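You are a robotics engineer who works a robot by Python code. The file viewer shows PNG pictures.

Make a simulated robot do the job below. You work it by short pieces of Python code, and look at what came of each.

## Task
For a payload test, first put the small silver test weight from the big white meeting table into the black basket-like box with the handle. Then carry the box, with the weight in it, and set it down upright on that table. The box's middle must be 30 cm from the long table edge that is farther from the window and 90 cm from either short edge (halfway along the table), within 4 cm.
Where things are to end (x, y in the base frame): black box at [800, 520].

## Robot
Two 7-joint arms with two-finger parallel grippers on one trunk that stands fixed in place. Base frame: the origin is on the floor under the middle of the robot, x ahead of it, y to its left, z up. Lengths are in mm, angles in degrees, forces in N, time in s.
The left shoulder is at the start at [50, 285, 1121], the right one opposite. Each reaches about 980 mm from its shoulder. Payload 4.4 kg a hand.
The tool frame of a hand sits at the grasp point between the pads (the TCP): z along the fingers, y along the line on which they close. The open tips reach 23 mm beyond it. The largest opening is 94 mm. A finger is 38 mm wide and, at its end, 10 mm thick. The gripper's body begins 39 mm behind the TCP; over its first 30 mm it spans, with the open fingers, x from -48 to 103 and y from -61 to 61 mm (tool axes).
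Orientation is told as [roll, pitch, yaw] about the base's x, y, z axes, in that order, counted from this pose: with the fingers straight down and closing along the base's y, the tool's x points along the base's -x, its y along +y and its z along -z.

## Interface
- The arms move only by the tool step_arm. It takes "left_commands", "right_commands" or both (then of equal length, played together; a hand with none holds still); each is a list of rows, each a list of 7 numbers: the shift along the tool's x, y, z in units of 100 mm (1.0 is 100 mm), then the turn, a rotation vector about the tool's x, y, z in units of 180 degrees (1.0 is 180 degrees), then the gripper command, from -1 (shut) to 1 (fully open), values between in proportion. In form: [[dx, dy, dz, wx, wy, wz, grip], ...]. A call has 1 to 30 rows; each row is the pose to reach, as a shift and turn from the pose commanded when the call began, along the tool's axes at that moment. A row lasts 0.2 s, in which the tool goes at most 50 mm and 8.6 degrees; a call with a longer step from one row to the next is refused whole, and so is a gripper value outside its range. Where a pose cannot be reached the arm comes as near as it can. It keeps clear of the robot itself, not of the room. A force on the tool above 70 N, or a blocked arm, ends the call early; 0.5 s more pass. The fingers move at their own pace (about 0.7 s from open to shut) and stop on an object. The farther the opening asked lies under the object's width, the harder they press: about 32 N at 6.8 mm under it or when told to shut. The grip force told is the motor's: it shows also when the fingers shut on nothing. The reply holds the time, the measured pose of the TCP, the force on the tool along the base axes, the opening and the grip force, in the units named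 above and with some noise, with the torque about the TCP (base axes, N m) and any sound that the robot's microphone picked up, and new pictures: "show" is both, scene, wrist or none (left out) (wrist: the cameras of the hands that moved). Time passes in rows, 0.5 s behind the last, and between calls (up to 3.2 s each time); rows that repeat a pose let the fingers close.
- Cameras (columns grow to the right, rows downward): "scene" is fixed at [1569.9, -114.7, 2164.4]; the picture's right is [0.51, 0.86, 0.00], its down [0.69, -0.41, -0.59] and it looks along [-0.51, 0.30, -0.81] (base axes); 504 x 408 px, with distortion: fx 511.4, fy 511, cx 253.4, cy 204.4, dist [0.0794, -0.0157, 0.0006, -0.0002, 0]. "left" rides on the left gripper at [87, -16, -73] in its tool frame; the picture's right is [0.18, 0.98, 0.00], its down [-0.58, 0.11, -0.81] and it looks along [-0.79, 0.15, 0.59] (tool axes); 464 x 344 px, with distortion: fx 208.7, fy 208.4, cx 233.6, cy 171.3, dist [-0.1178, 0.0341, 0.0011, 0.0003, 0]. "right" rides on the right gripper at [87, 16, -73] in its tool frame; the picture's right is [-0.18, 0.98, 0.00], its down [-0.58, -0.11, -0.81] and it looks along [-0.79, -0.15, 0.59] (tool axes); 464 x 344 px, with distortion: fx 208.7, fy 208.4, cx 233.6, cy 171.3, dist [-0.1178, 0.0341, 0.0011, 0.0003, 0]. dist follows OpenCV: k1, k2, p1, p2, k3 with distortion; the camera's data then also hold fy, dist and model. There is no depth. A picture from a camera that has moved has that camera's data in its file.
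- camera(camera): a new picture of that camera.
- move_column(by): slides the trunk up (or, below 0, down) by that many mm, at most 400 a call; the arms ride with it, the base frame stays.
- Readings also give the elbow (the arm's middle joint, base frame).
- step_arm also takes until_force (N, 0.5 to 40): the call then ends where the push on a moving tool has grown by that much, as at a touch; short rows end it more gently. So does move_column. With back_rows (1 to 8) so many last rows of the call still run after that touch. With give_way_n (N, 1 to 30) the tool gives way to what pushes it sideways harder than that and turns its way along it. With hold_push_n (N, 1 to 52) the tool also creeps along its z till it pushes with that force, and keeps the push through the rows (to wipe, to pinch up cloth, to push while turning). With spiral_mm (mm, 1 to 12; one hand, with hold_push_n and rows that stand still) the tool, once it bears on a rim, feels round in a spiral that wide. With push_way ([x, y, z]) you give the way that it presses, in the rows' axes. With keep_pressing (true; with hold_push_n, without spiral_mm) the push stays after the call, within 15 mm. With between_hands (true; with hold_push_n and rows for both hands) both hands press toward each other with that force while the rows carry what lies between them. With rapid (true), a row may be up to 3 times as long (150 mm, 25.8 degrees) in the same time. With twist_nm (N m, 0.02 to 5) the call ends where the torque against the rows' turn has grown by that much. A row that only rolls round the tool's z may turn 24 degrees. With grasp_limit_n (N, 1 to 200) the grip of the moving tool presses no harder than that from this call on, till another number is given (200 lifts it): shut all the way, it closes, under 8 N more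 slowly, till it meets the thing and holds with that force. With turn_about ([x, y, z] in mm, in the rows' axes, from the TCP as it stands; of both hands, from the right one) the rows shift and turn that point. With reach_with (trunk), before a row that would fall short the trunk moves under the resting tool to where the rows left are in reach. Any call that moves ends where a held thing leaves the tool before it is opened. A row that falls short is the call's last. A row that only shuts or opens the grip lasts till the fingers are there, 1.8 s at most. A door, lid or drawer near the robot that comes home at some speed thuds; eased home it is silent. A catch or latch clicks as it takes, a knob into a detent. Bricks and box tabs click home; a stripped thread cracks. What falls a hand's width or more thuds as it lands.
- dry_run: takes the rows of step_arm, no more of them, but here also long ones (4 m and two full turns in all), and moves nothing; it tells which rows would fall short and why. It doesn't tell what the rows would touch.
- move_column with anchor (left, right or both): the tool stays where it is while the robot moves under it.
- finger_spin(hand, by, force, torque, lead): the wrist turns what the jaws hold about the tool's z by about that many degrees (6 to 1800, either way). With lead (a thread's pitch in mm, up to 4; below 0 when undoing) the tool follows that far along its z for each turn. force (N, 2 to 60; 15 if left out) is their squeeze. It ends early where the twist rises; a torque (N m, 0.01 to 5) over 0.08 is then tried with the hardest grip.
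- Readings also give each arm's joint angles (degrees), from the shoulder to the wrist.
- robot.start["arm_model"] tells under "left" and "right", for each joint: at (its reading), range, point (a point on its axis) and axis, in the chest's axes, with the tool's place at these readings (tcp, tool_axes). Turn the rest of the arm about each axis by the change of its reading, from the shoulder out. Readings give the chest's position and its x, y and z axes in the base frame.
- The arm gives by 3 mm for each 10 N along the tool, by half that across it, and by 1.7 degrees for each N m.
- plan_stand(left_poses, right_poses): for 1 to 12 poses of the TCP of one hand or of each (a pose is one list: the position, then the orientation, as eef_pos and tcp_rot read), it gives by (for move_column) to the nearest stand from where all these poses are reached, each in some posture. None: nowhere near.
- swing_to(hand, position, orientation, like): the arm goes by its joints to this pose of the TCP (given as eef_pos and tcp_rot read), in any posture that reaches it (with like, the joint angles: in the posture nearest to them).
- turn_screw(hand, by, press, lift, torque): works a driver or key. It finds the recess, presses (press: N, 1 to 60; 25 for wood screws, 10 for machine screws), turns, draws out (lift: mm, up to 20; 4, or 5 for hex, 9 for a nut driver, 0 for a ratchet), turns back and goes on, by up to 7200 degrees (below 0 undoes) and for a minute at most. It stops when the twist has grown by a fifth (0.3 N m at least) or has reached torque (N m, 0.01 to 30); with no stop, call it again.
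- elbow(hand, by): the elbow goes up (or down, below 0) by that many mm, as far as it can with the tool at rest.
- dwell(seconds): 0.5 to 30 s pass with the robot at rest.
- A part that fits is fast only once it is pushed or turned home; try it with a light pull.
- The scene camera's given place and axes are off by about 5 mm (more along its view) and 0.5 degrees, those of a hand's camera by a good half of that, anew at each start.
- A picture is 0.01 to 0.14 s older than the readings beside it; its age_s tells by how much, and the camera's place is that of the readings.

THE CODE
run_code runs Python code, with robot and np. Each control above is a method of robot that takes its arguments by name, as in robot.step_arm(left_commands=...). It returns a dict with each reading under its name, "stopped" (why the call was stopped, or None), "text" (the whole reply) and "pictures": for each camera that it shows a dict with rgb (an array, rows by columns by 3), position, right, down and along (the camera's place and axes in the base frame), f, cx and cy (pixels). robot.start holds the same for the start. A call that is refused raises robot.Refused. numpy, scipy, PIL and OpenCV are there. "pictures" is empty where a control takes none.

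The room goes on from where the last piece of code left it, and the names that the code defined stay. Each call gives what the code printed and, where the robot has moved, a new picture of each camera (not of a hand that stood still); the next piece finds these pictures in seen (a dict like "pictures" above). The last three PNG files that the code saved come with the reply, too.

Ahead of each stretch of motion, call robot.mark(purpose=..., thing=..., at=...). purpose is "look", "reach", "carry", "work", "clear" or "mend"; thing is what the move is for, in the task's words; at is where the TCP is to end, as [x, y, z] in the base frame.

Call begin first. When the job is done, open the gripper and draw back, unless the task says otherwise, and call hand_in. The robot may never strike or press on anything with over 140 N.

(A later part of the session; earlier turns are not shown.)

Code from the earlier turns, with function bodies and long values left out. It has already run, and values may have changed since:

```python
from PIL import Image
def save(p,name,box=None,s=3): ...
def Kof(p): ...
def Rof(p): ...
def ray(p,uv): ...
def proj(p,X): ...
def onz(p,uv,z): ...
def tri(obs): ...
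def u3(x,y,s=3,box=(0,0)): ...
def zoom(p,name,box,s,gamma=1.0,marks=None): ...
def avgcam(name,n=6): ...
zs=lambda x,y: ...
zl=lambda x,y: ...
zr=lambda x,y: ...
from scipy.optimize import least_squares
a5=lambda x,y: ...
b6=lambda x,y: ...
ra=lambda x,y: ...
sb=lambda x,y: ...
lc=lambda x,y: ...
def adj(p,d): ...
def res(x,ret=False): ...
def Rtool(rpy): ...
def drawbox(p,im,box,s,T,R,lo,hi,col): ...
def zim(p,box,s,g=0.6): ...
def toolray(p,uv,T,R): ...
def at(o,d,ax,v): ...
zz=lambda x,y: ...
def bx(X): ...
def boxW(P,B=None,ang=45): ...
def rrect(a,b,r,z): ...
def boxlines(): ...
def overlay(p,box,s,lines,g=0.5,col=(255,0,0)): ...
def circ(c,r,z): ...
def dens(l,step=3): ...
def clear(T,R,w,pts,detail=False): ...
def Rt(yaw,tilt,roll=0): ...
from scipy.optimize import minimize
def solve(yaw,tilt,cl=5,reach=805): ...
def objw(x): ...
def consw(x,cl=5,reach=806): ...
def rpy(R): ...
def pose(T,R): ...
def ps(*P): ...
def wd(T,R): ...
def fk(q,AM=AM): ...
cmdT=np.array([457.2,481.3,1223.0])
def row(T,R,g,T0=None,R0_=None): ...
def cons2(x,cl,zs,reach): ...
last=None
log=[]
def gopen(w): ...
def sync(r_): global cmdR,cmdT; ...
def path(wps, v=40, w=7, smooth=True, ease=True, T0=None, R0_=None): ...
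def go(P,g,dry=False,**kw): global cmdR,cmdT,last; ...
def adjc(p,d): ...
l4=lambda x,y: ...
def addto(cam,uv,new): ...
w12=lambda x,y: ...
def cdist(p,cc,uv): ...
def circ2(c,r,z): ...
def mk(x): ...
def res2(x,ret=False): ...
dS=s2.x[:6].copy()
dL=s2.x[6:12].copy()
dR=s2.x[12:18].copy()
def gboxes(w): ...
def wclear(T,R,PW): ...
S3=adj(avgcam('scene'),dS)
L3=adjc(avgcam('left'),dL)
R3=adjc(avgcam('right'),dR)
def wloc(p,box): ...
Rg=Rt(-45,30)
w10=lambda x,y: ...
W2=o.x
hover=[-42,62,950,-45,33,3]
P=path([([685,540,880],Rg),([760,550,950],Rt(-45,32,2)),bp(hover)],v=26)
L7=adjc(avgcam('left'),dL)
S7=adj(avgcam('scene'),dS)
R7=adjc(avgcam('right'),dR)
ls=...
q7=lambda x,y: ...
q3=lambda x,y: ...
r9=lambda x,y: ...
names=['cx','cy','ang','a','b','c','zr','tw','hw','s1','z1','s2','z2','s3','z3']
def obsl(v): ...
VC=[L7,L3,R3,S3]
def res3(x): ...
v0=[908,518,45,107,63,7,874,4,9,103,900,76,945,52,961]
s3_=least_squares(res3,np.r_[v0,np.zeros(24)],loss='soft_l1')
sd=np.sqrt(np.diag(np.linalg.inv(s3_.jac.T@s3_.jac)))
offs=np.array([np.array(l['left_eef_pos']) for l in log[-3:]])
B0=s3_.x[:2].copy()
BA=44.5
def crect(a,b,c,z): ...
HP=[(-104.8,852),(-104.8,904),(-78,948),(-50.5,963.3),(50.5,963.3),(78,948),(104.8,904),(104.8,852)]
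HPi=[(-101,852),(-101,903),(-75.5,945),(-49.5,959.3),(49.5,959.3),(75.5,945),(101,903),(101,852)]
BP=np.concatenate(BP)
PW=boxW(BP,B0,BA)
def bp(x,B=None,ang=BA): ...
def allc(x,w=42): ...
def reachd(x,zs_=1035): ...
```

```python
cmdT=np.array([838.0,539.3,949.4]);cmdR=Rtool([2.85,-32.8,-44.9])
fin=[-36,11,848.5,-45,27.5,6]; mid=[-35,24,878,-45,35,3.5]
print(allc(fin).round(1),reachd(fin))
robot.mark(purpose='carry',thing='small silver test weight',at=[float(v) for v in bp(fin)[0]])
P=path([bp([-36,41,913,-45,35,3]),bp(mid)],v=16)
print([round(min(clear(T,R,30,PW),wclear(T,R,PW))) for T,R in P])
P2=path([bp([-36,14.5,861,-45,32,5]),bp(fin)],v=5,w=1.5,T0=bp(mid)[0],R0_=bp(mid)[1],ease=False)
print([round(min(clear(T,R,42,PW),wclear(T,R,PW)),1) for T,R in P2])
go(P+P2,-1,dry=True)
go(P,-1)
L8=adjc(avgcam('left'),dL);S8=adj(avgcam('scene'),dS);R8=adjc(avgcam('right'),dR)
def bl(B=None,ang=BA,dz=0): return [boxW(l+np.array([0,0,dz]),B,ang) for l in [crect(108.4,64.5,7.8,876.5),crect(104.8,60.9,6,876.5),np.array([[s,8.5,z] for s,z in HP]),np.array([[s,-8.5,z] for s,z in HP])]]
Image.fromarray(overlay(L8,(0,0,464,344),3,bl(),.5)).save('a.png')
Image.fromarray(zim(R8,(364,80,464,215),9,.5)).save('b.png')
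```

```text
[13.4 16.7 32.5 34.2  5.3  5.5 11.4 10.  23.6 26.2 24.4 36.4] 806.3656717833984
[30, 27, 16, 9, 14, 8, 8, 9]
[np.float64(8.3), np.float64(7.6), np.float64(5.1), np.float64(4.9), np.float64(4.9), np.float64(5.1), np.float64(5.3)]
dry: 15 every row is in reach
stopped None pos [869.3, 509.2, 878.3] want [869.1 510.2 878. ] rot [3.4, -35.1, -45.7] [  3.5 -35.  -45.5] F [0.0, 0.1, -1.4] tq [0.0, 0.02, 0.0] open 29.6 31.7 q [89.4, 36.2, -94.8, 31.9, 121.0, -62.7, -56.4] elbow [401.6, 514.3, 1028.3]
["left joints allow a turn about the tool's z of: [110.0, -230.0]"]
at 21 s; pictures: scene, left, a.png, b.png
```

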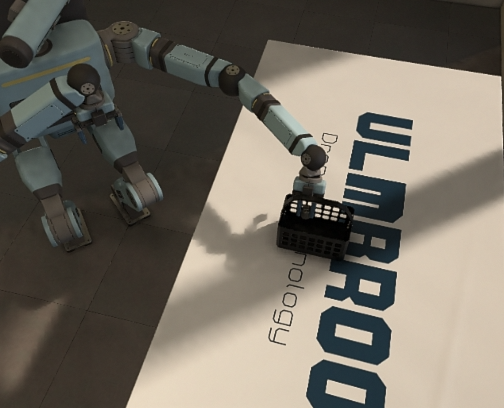

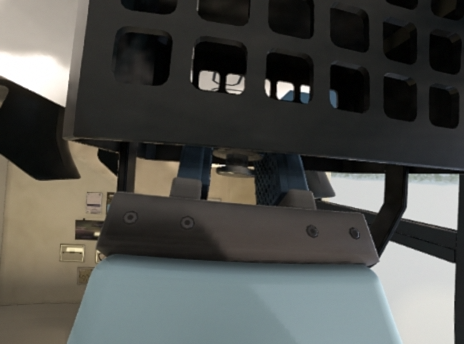

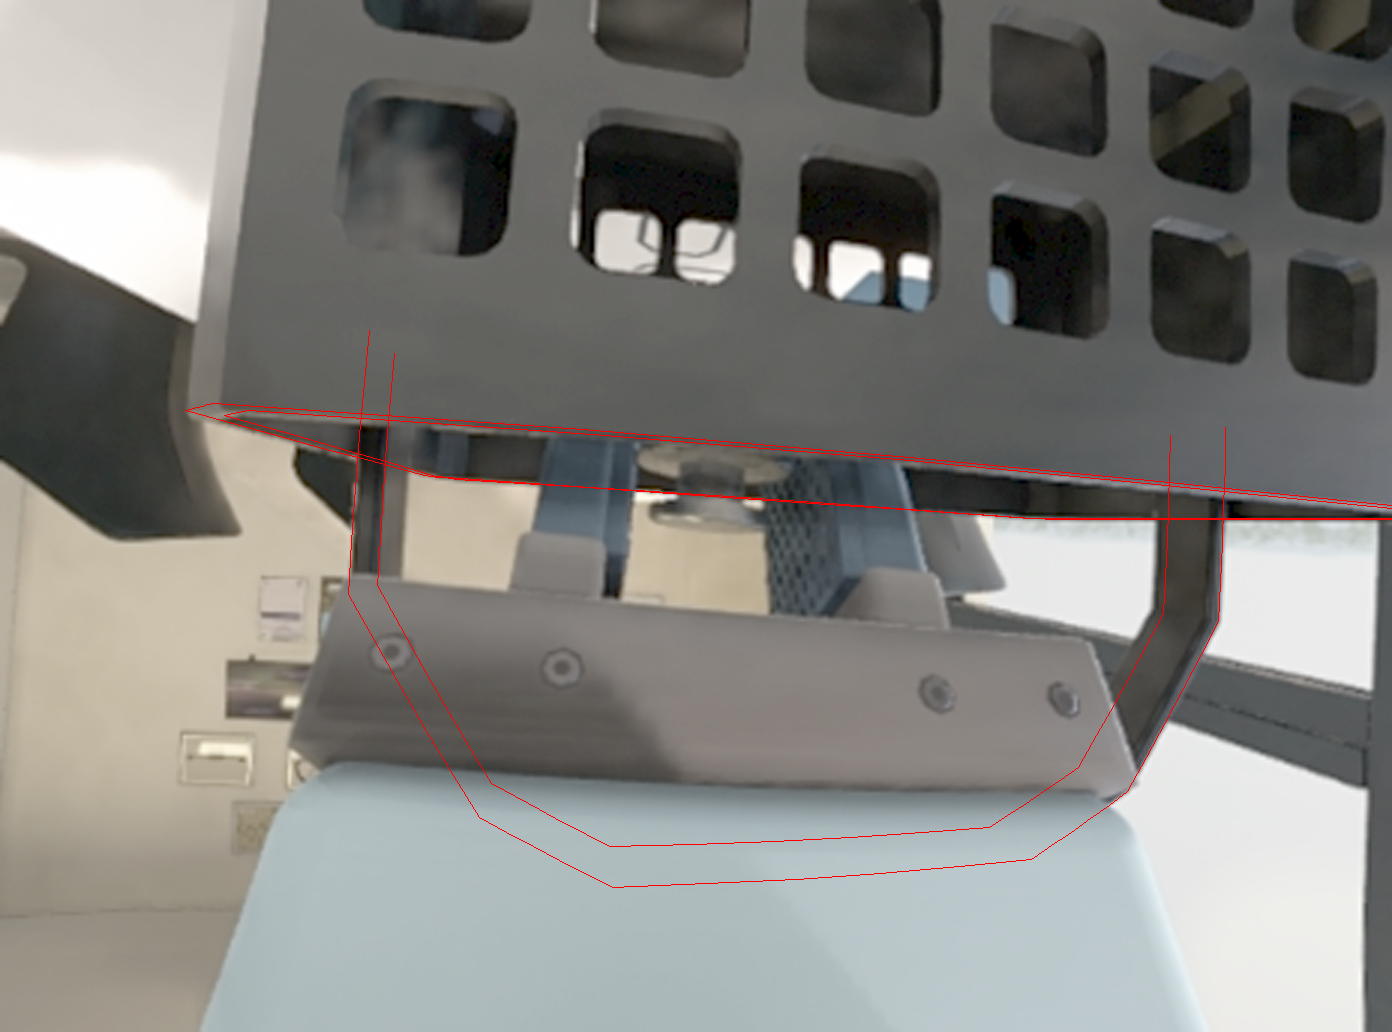

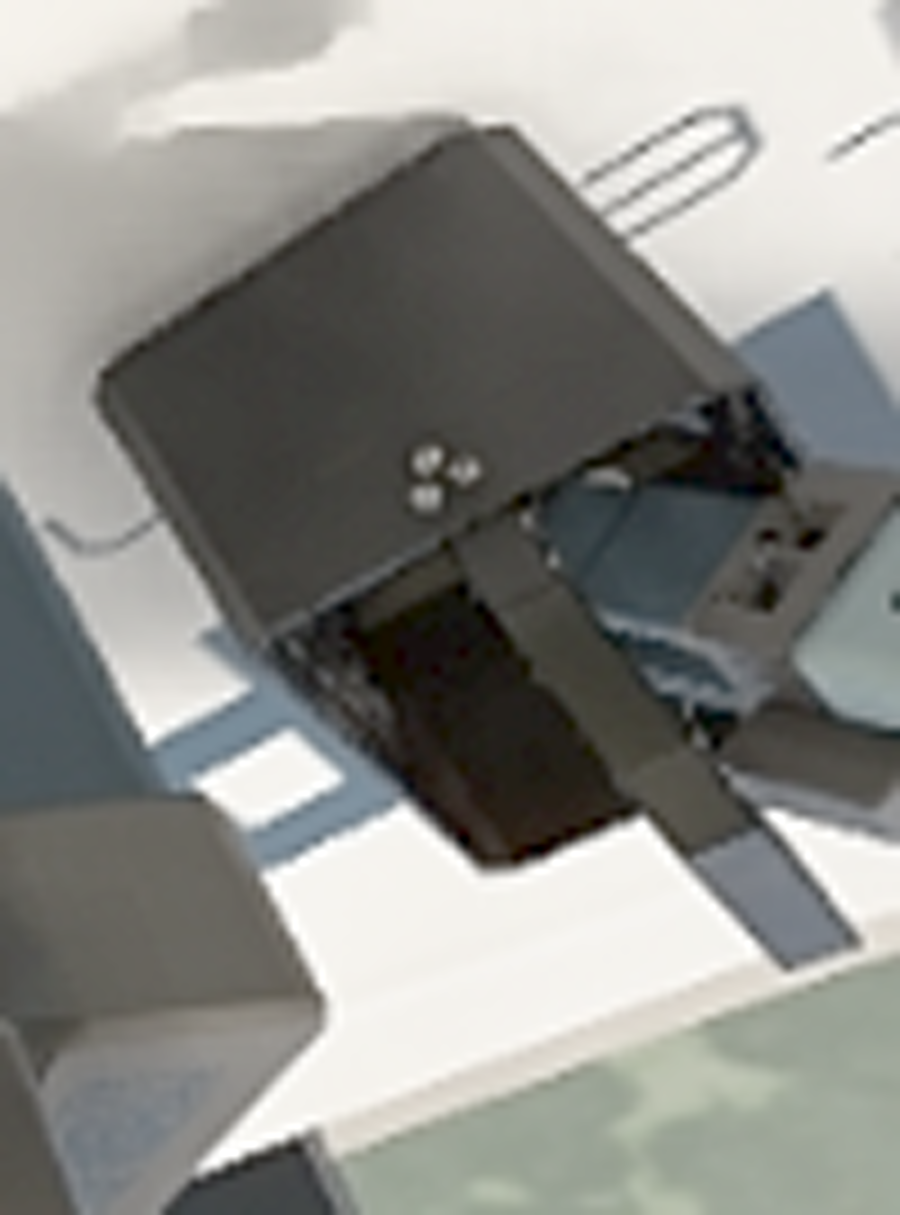

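```python
go(P2+[P2[-1]]*0,-1,until_force=3.5)
L9=adjc(avgcam('left'),dL);S9=adj(avgcam('scene'),dS);R9=adjc(avgcam('right'),dR)
Image.fromarray(overlay(L9,(0,0,464,344),3,bl(),.5)).save('a.png')
Image.fromarray(zim(R9,(364,80,464,215),9,.5)).save('b.png')
Image.fromarray(overlay(S9,(265,140,365,270),9,bl(),.5)).save('c.png')
```

```text
stopped None pos [876.8, 499.6, 849.4] want [877.5 500.2 848.5] rot [6.0, -27.5, -45.2] [  6.  -27.5 -45.5] F [0.2, 1.1, -2.2] tq [0.01, -0.04, 0.02] open 29.6 32.0 q [88.8, 32.3, -98.2, 28.5, 115.7, -62.8, -53.0] elbow [417.9, 490.6, 1024.5]
["left joints allow a turn about the tool's z of: [120.0, -230.0]"]
at 23 s; pictures: scene, left, a.png, b.png, c.png
```

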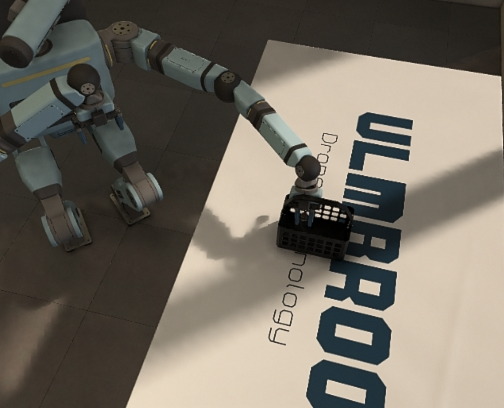

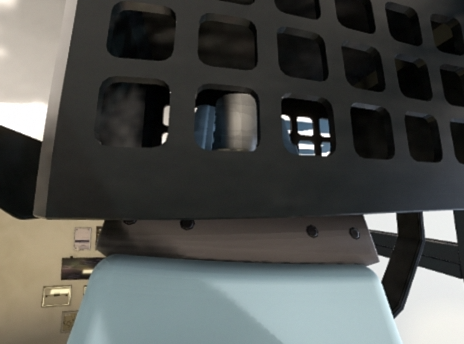

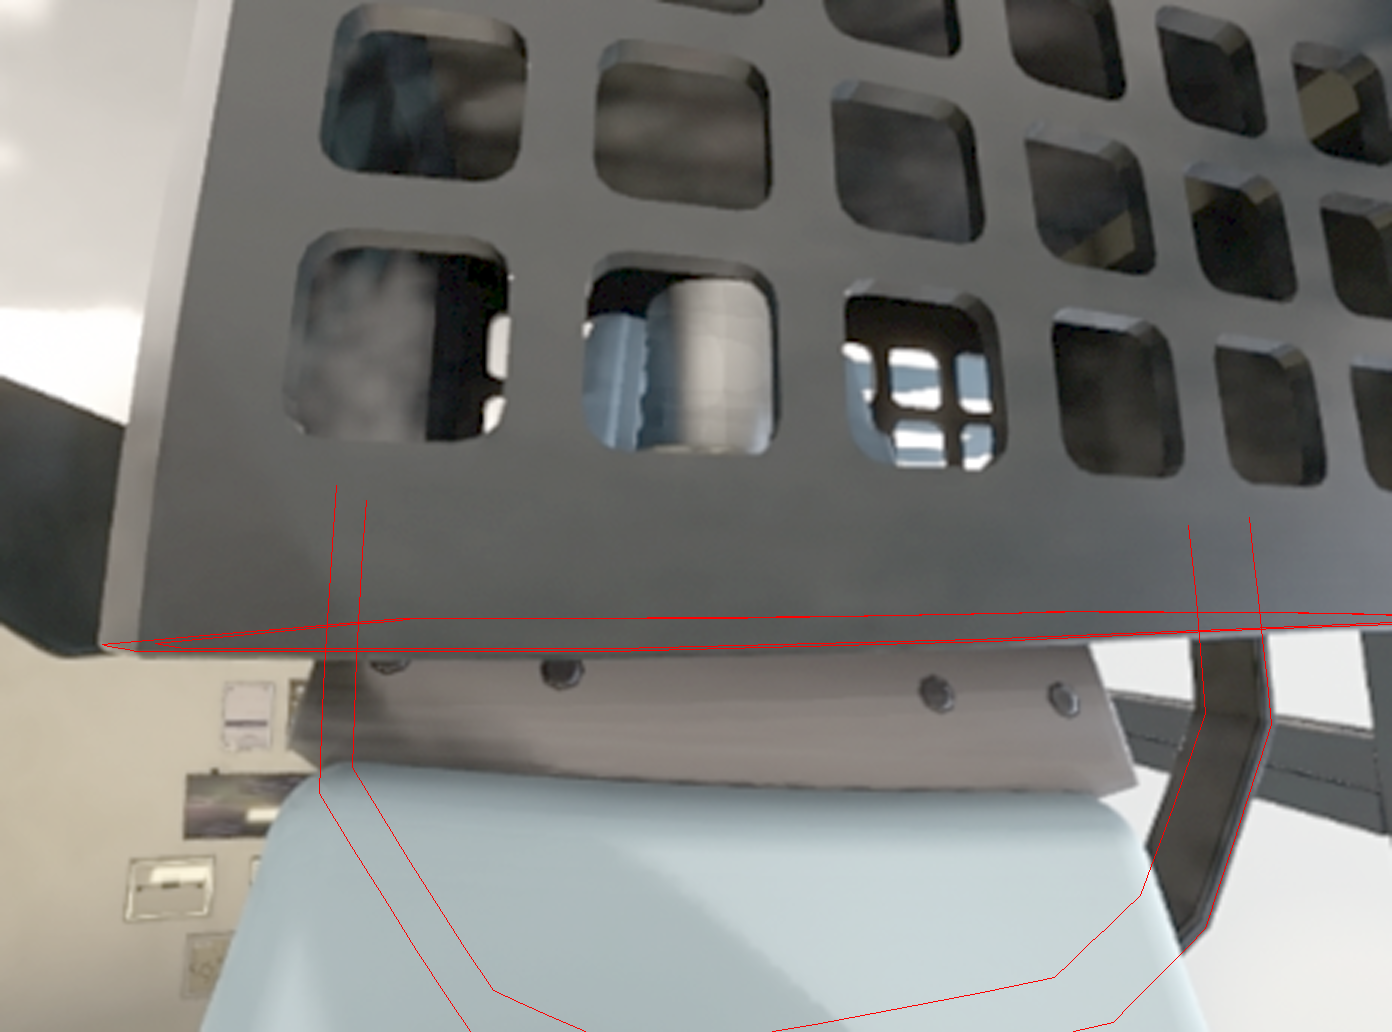

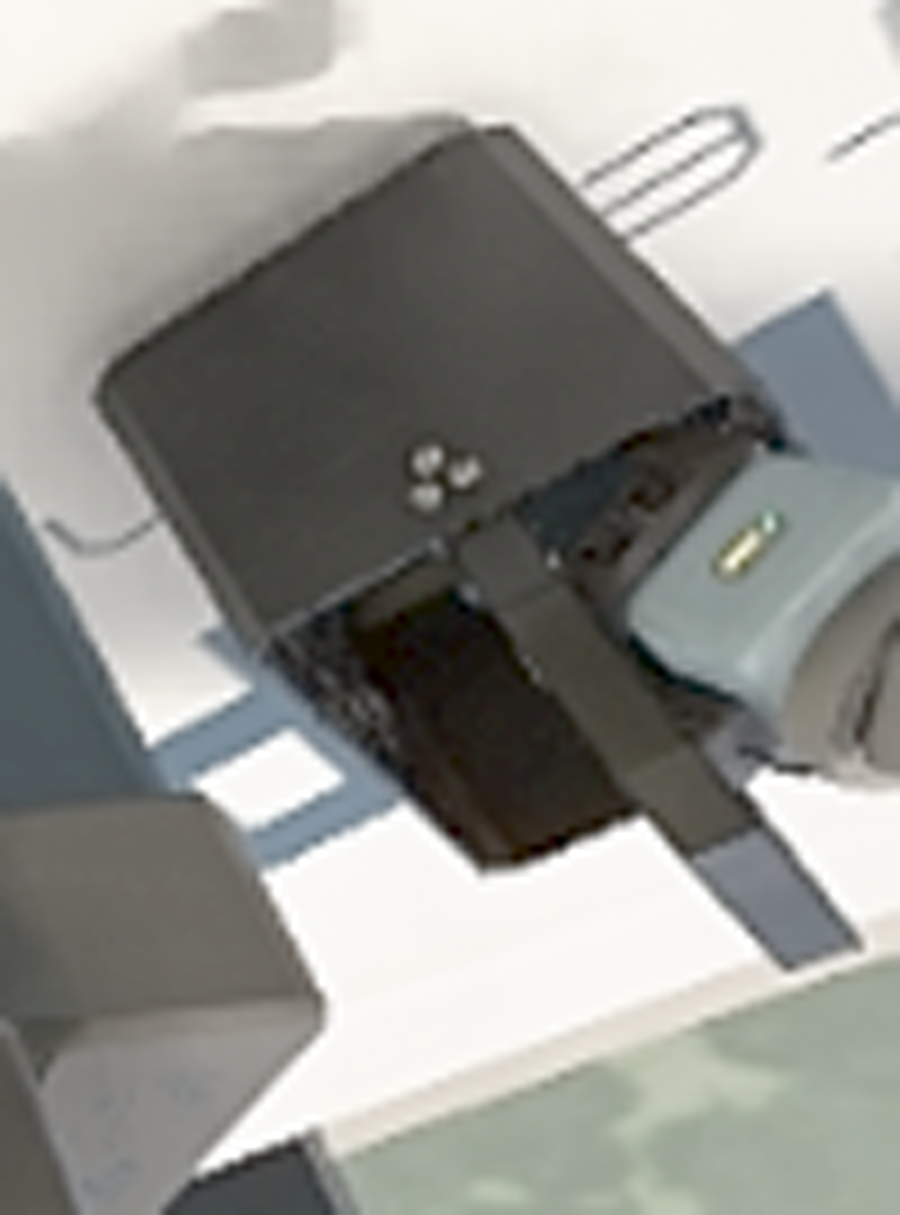

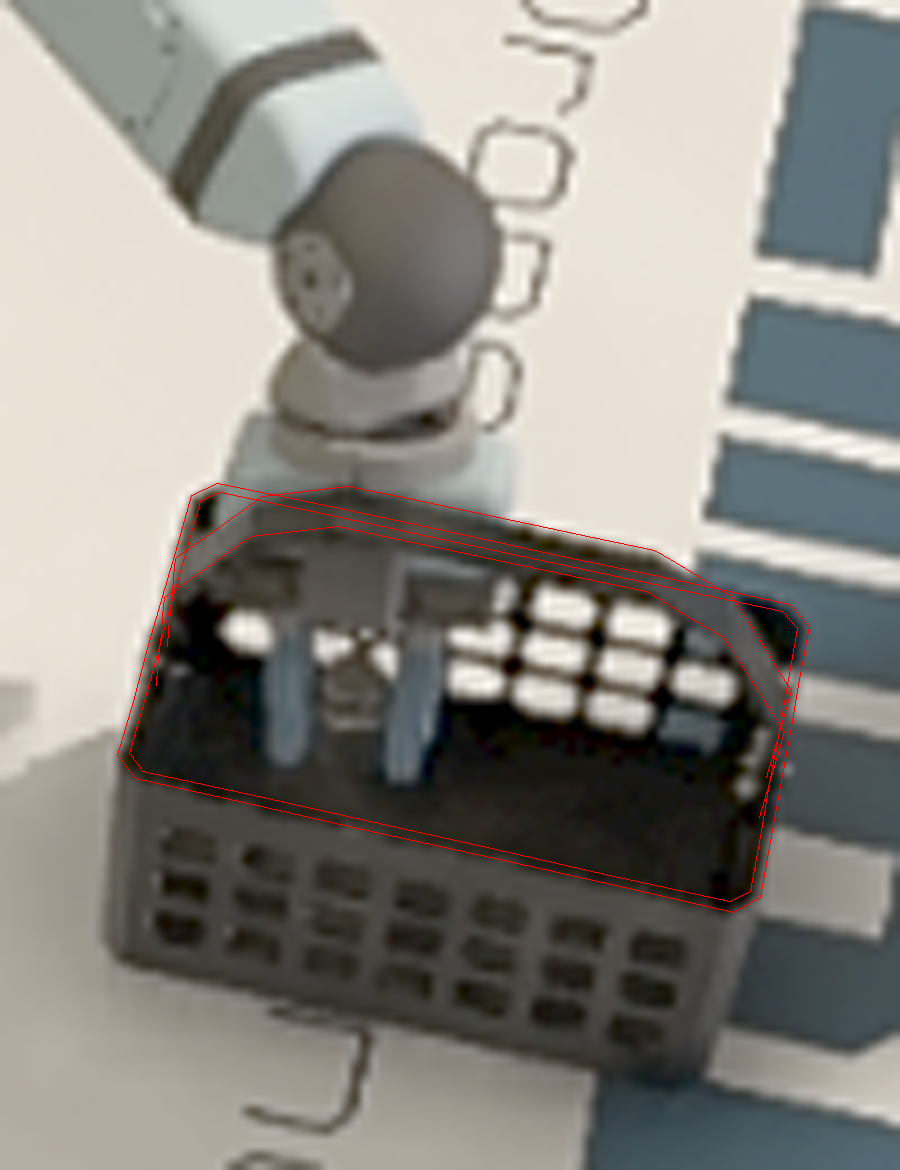

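```python
out=[-37,62,950,-45,35,3]
robot.mark(purpose='clear',thing='small silver test weight',at=[float(v) for v in bp(out)[0]])
P=[bp(fin)]*3+path([bp([-36,14.5,861,-45,32,5]),bp(mid)],v=9,w=2.5,ease=False,smooth=False)
P+=path([bp([-36,41,913,-45,35,3]),bp(out)],v=20,T0=bp(mid)[0],R0_=bp(mid)[1],ease=False)
print([round(clear(T,R,42,PW),1) for T,R in P])
go(P,[gopen(38)]+[gopen(42)]*(len(P)-1))
LA=adjc(avgcam('left'),dL);SA=adj(avgcam('scene'),dS)
Image.fromarray(overlay(LA,(100,0,464,240),4,bl(),.5)).save('a.png')
Image.fromarray(np.hstack([zim(SA,(265,170,365,270),8,.5),overlay(SA,(265,170,365,270),8,bl(),.5)])).save('c.png')
```

```text
[np.float64(5.3), np.float64(5.3), np.float64(5.3), np.float64(5.0), np.float64(5.1), np.float64(5.3), np.float64(8.0), np.float64(8.9), np.float64(8.3), np.float64(17.1), np.float64(19.5), np.float64(23.3), np.float64(24.9)]
stopped None pos [842.5, 534.4, 948.3] want [841.  535.9 950. ] rot [3.1, -35.0, -45.5] [  3.  -35.  -45.5] F [-0.6, -0.2, 0.2] tq [0.03, -0.03, -0.04] open 41.7 0.2 q [95.3, 42.3, -95.9, 39.4, 119.7, -66.6, -52.6] elbow [372.8, 553.9, 1068.2]
["left joints allow a turn about the tool's z of: [120.0, -230.0]"]
at 27 s; pictures: scene, left, a.png, c.png
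```

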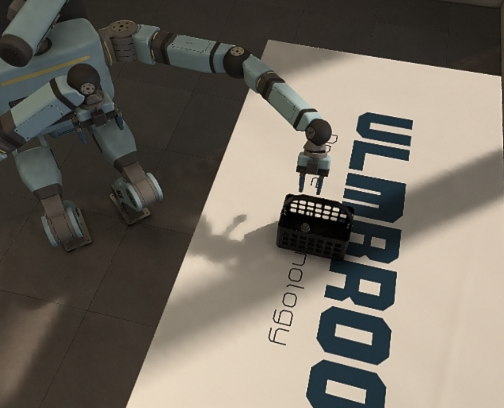

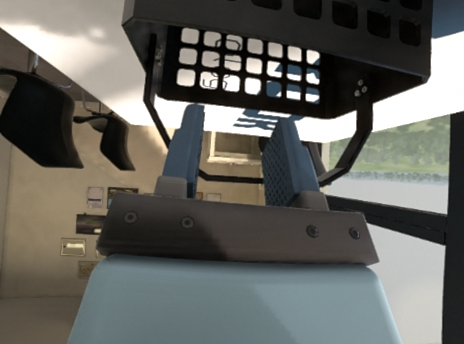

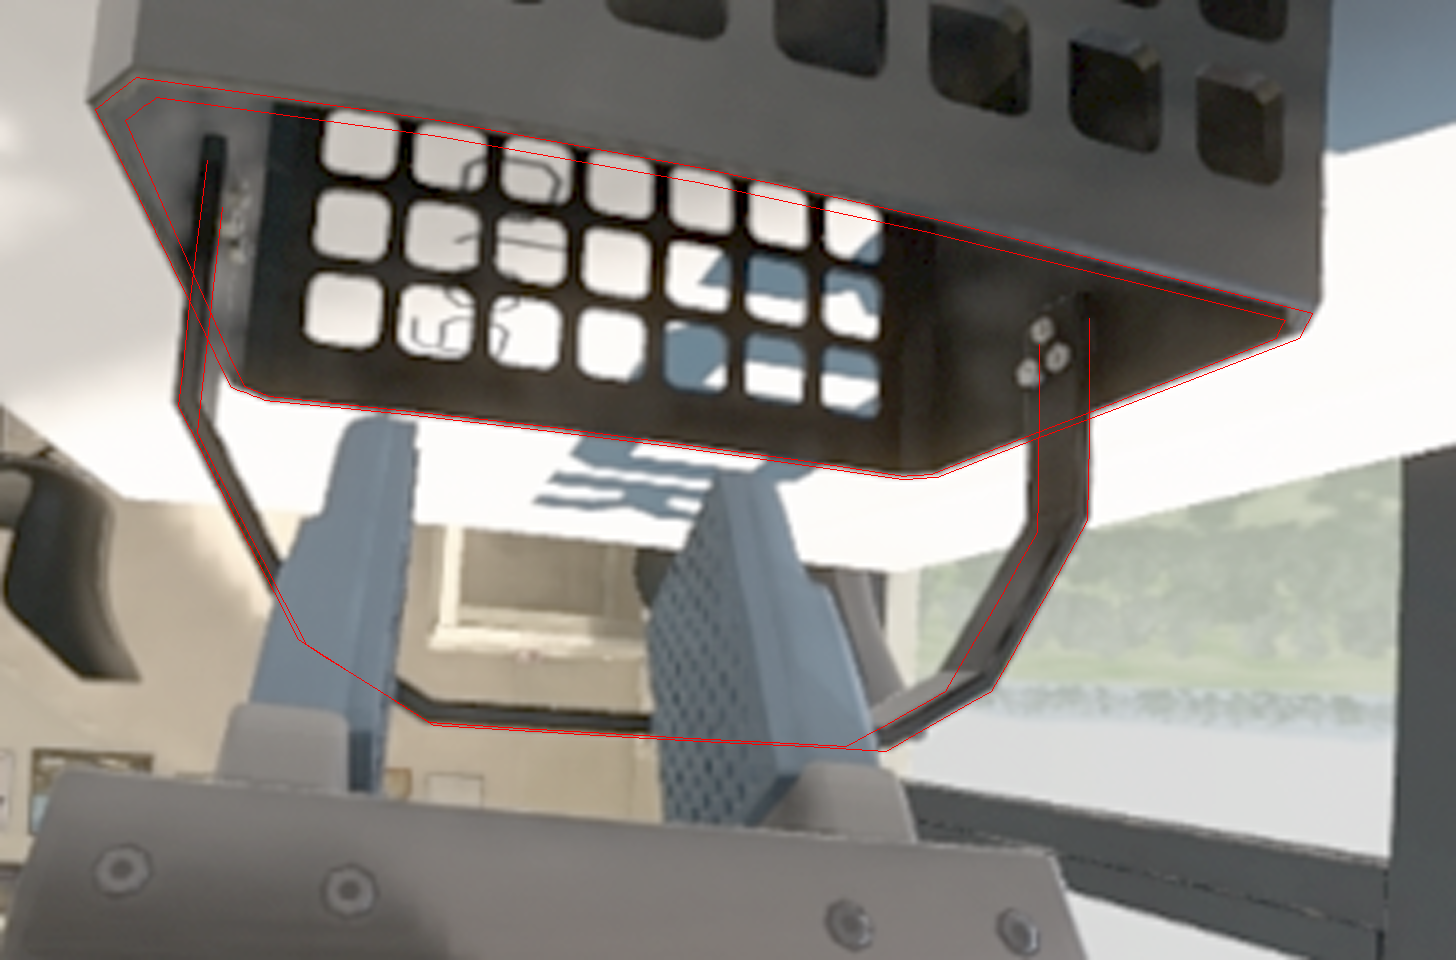

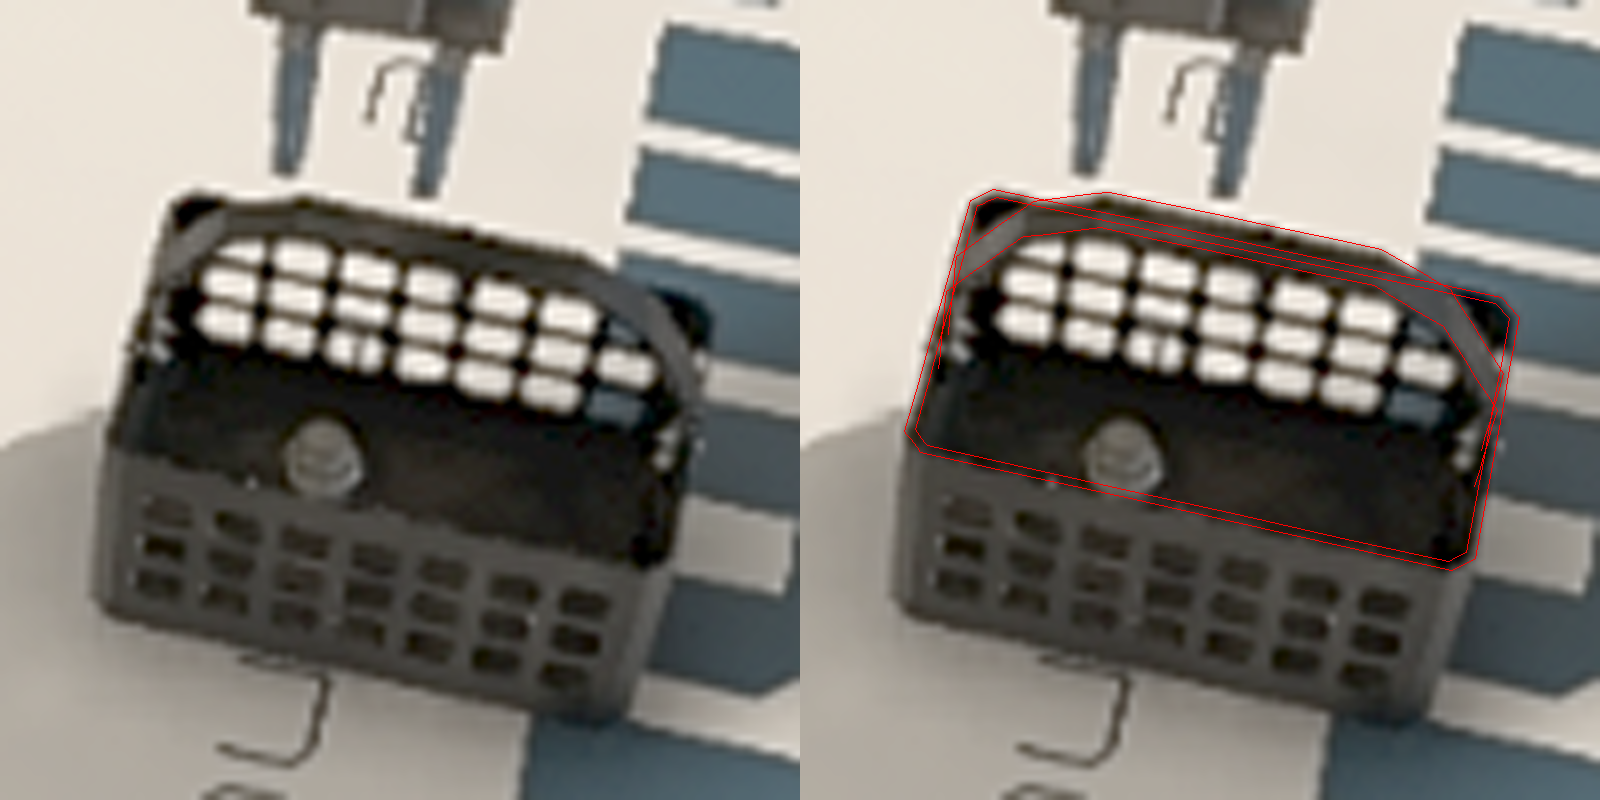

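```python
print('weight in box',bx(onz(SA,u3(323,445,8,(265,170)),797)))
hg=[-12,0,959.5,45,40,0]; Th,Rh=bp(hg); Tp=Th-62*Rh[:,2]
print(clear(Th,Rh,50,PW,True).round(0),reachd(hg))
cmdT=(cmdT+np.array(last['left_eef_pos']))/2
robot.mark(purpose='reach',thing='handle of the black box',at=[float(v) for v in Th])
P=path([bp([-62,58,1000,-22,36,2]),bp([-75,20,1022,20,38,0]),(Tp,Rh)],v=30,w=7.5)
print([round(clear(T,R,54,PW)) for T,R in P],[round(np.linalg.norm(T-162*R[:,2]-[50,285,1035])) for T,R in P])
shift=np.r_[np.array([800,520])-B0,0]
go(P+[(Th,Rh),(Th+[0,0,35],Rh),(Th+shift+[0,0,35],Rh),(Th+shift,Rh)],0,dry=True)
go(P,list(np.linspace(gopen(42),gopen(54),len(P))))
LB=adjc(avgcam('left'),dL);SB=adj(avgcam('scene'),dS)
Image.fromarray(overlay(LB,(100,0,400,240),5,bl(),.5)).save('a.png')
```

```text
weight in box [-30.5  12.6 797. ]
[16. 16. 16. 16. 11. 31. 49. 61. 87. 21. 44.] 794.0959668969568
[21, 18, 24, 34, 37, 36, 36, 38, 41, 39, 31, 25, 23, 23] [781, 770, 755, 742, 734, 729, 726, 725, 726, 731, 740, 752, 761, 766]
dry: 18 every row is in reach
stopped None pos [873.1, 480.5, 1009.7] want [ 873.9  481.2 1007. ] rot [-0.1, -40.2, 44.7] [ -0.  -40.   44.5] F [0.7, -0.9, 0.2] tq [0.02, 0.01, 0.01] open 54.6 0.0 q [109.0, 29.9, -120.9, 48.3, 79.9, -66.3, 66.7] elbow [405.4, 481.4, 1153.0]
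["left joints allow a turn about the tool's z of: [230.0, -100.0]"]
at 30 s; pictures: scene, left, a.png
```

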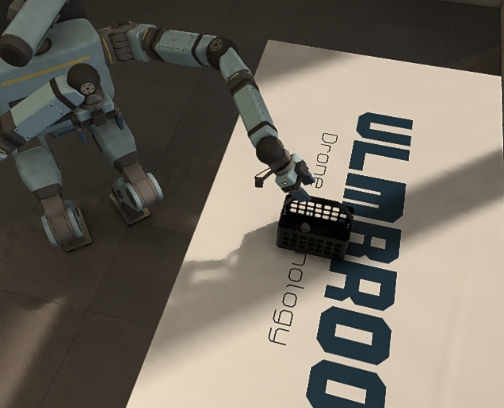

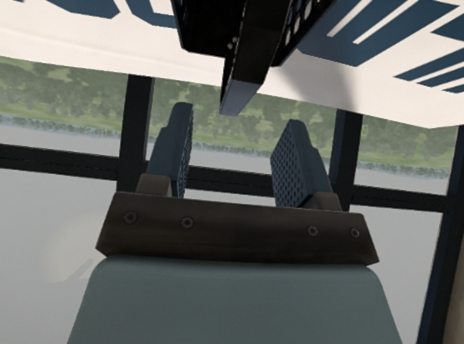

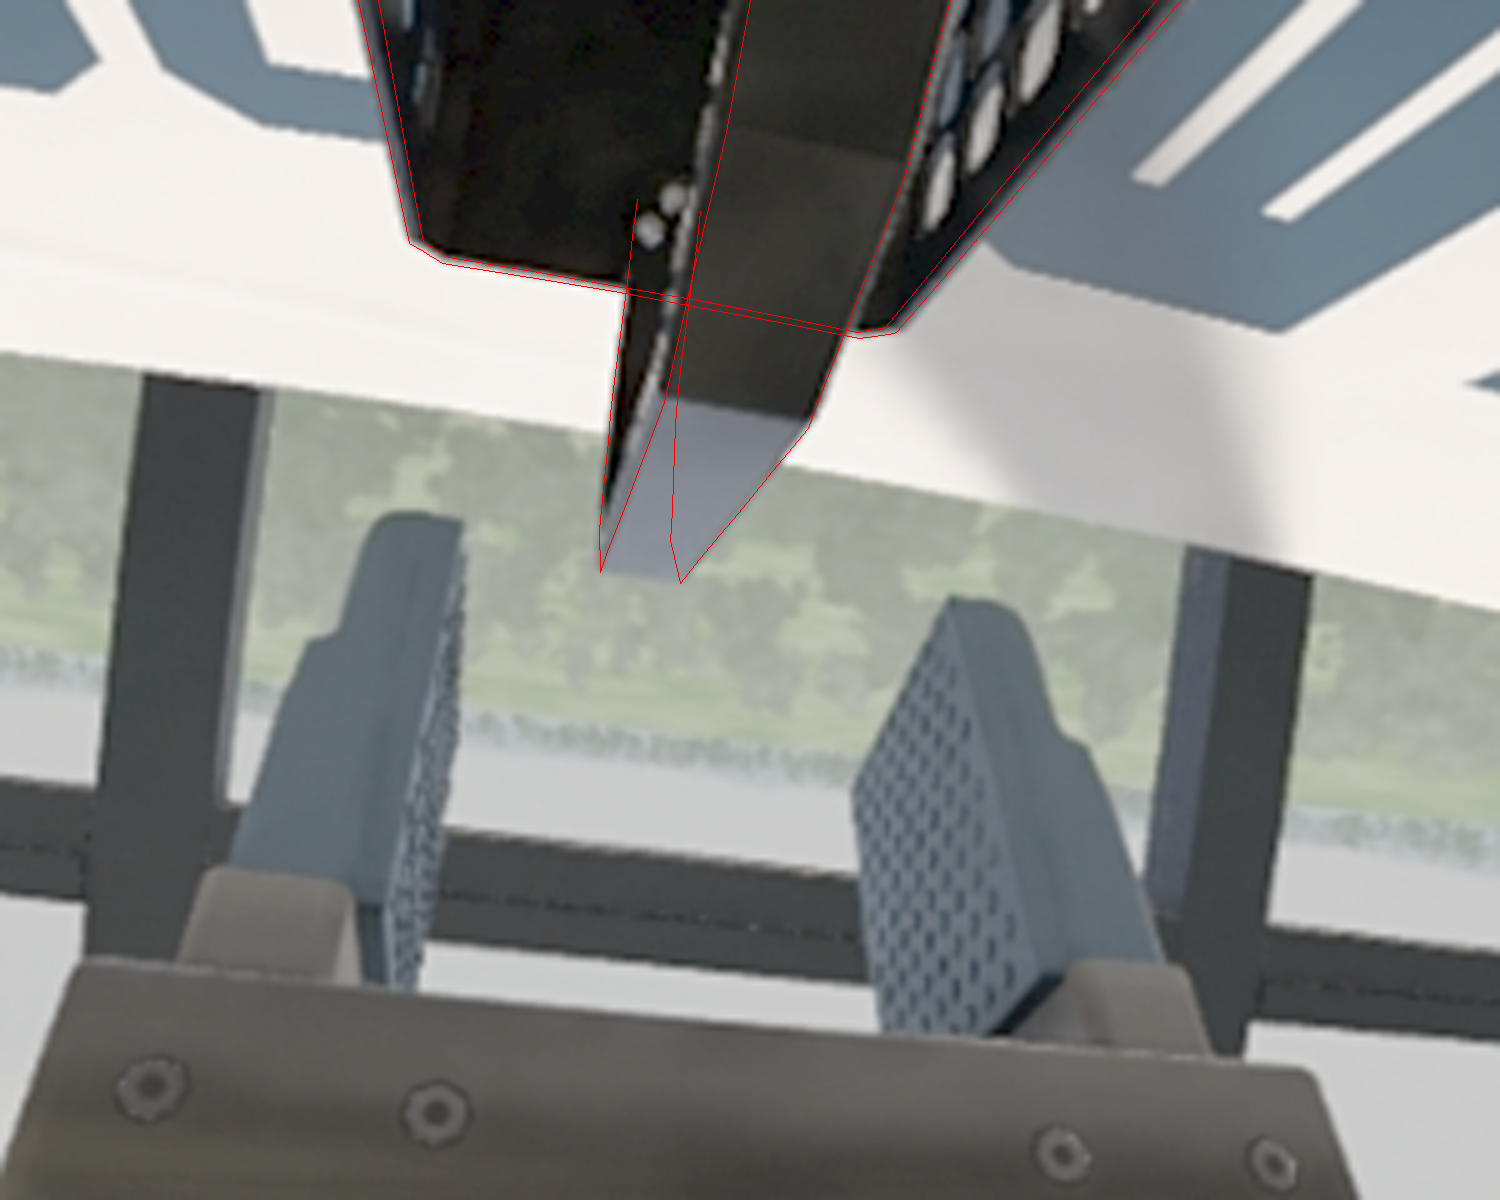

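```python
cmdT=.3*cmdT+.7*np.array(last['left_eef_pos'])
P=path([(Th,Rh)],v=22)
go(P+[P[-1]]*3,[gopen(54)]*(len(P)-2)+[gopen(44),gopen(36),gopen(28),-1,-1]); print(last.get('left_mean force'))
LC=adjc(avgcam('left'),dL);SC_=adj(avgcam('scene'),dS)
Image.fromarray(overlay(LC,(100,0,400,240),5,bl(),.5)).save('a.png')
Image.fromarray(overlay(SC_,(255,150,365,270),8,bl(),.5)).save('c.png')
```

```text
stopped None pos [901.8, 508.2, 956.0] want [902.3 509.2 959.5] rot [-0.1, -40.0, 44.6] [  0.  -40.   44.5] F [0.0, 0.0, -0.5] tq [-0.02, -0.03, -0.01] open 19.2 32.2 q [101.9, 26.3, -120.4, 35.9, 82.4, -61.1, 60.7] elbow [430.5, 454.0, 1108.7]
["left joints allow a turn about the tool's z of: [230.0, -110.0]"]
[-0.4, 0.3, 0.14]
at 33 s; pictures: scene, left, a.png, c.png
```

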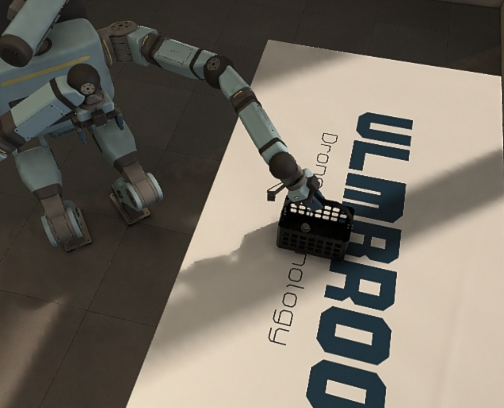

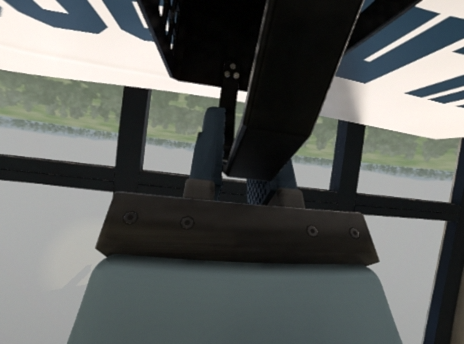

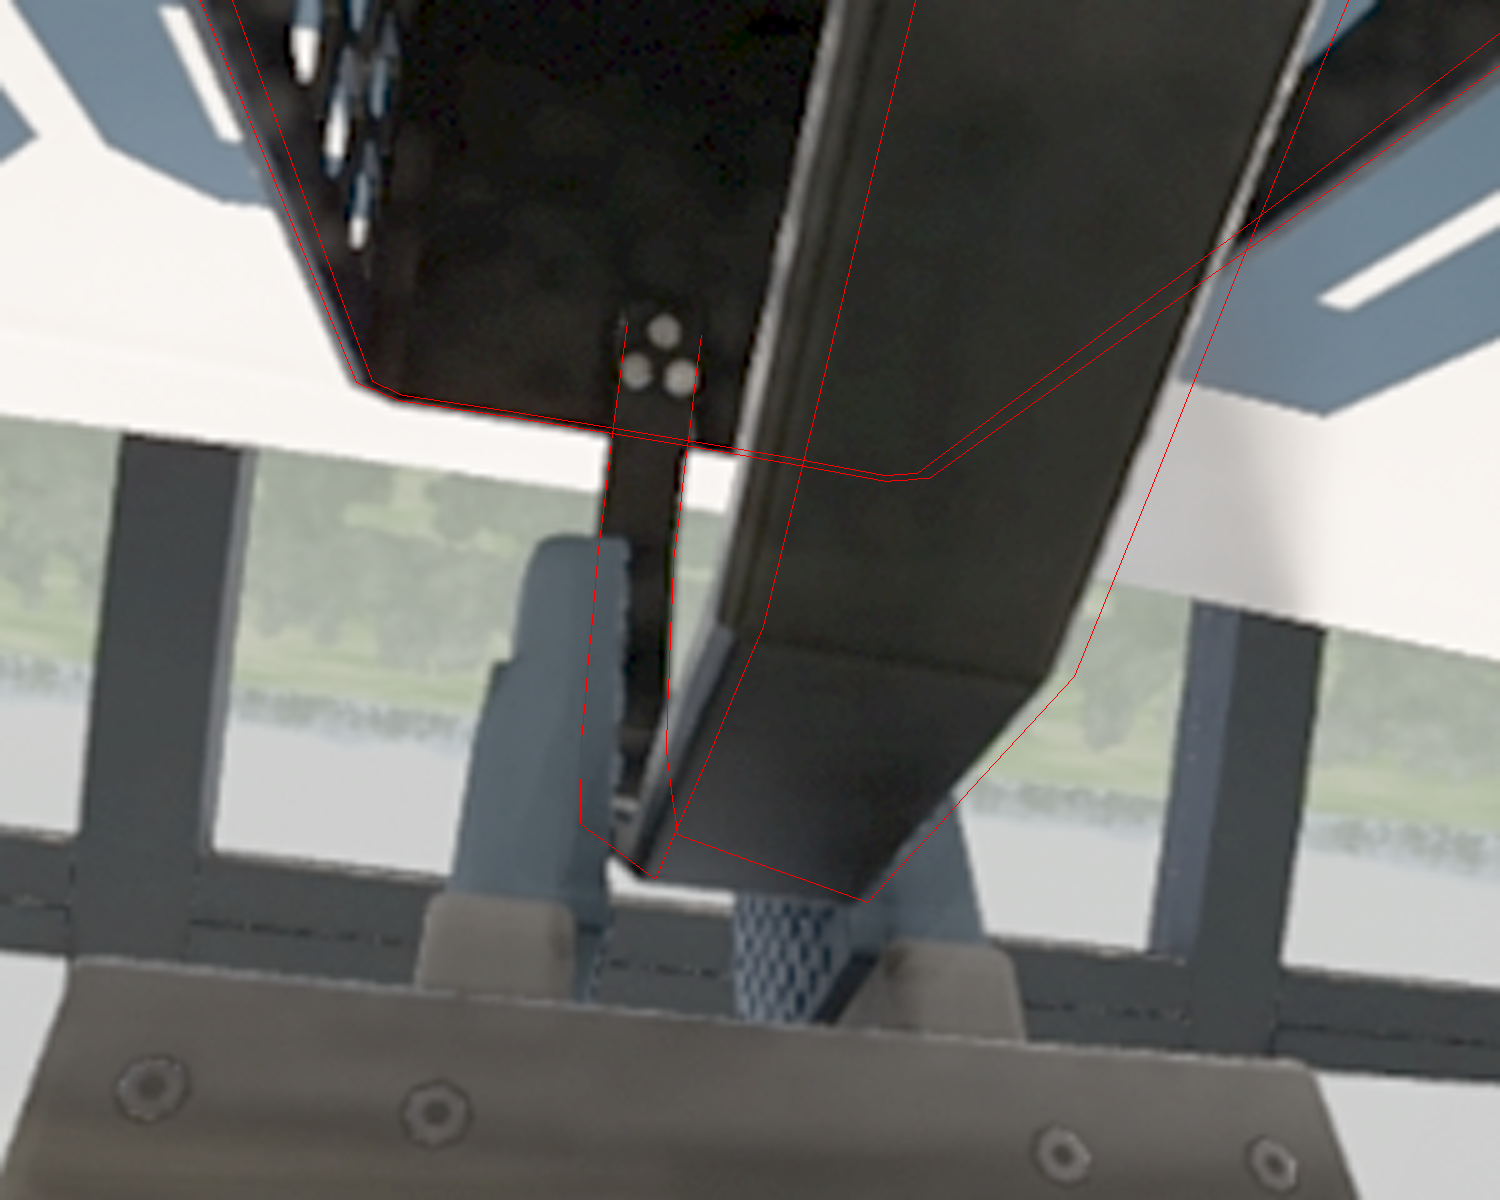

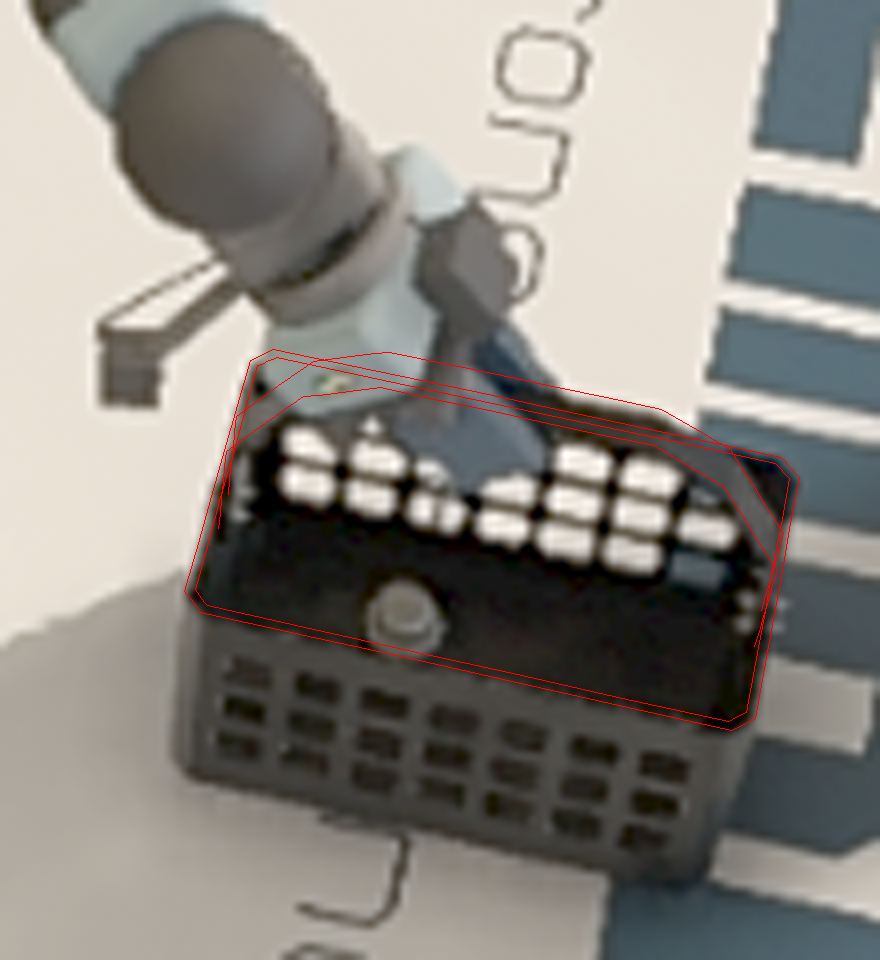

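```python
Tgrip=np.array(last['left_eef_pos']); Te=Th+shift
robot.mark(purpose='carry',thing='black box with the weight',at=[float(v) for v in Te])
P=path([(Th+[0,0,25],Rh),(Th+[-6,0,58],Rh)],v=14)
go(P+[P[-1]]*2,-1); print(last.get('left_mean force'))
LD=adjc(avgcam('left'),dL);SD=adj(avgcam('scene'),dS);RD=adjc(avgcam('right'),dR)
dT=np.array(last['left_eef_pos'])-Tgrip
Image.fromarray(np.hstack([zim(LC,(130,0,380,220),3,.5),zim(LD,(130,0,380,220),3,.5)])).save('a.png')
Image.fromarray(overlay(SD,(255,140,365,270),8,bl(B0+dT[:2],BA,dT[2]),.5)).save('c.png')
```

```text
stopped None pos [896.4, 509.0, 1015.0] want [ 896.3  509.2 1017.5] rot [0.0, -39.9, 44.6] [  0.  -40.   44.5] F [0.2, 1.0, -4.5] tq [0.0, -0.02, -0.04] open 19.2 31.6 q [106.0, 26.6, -119.5, 36.2, 83.2, -65.0, 58.1] elbow [422.7, 456.8, 1137.1]
["left joints allow a turn about the tool's z of: [230.0, -110.0]"]
[0.02, -0.08, -4.64]
at 35 s; pictures: scene, left, a.png, c.png
```

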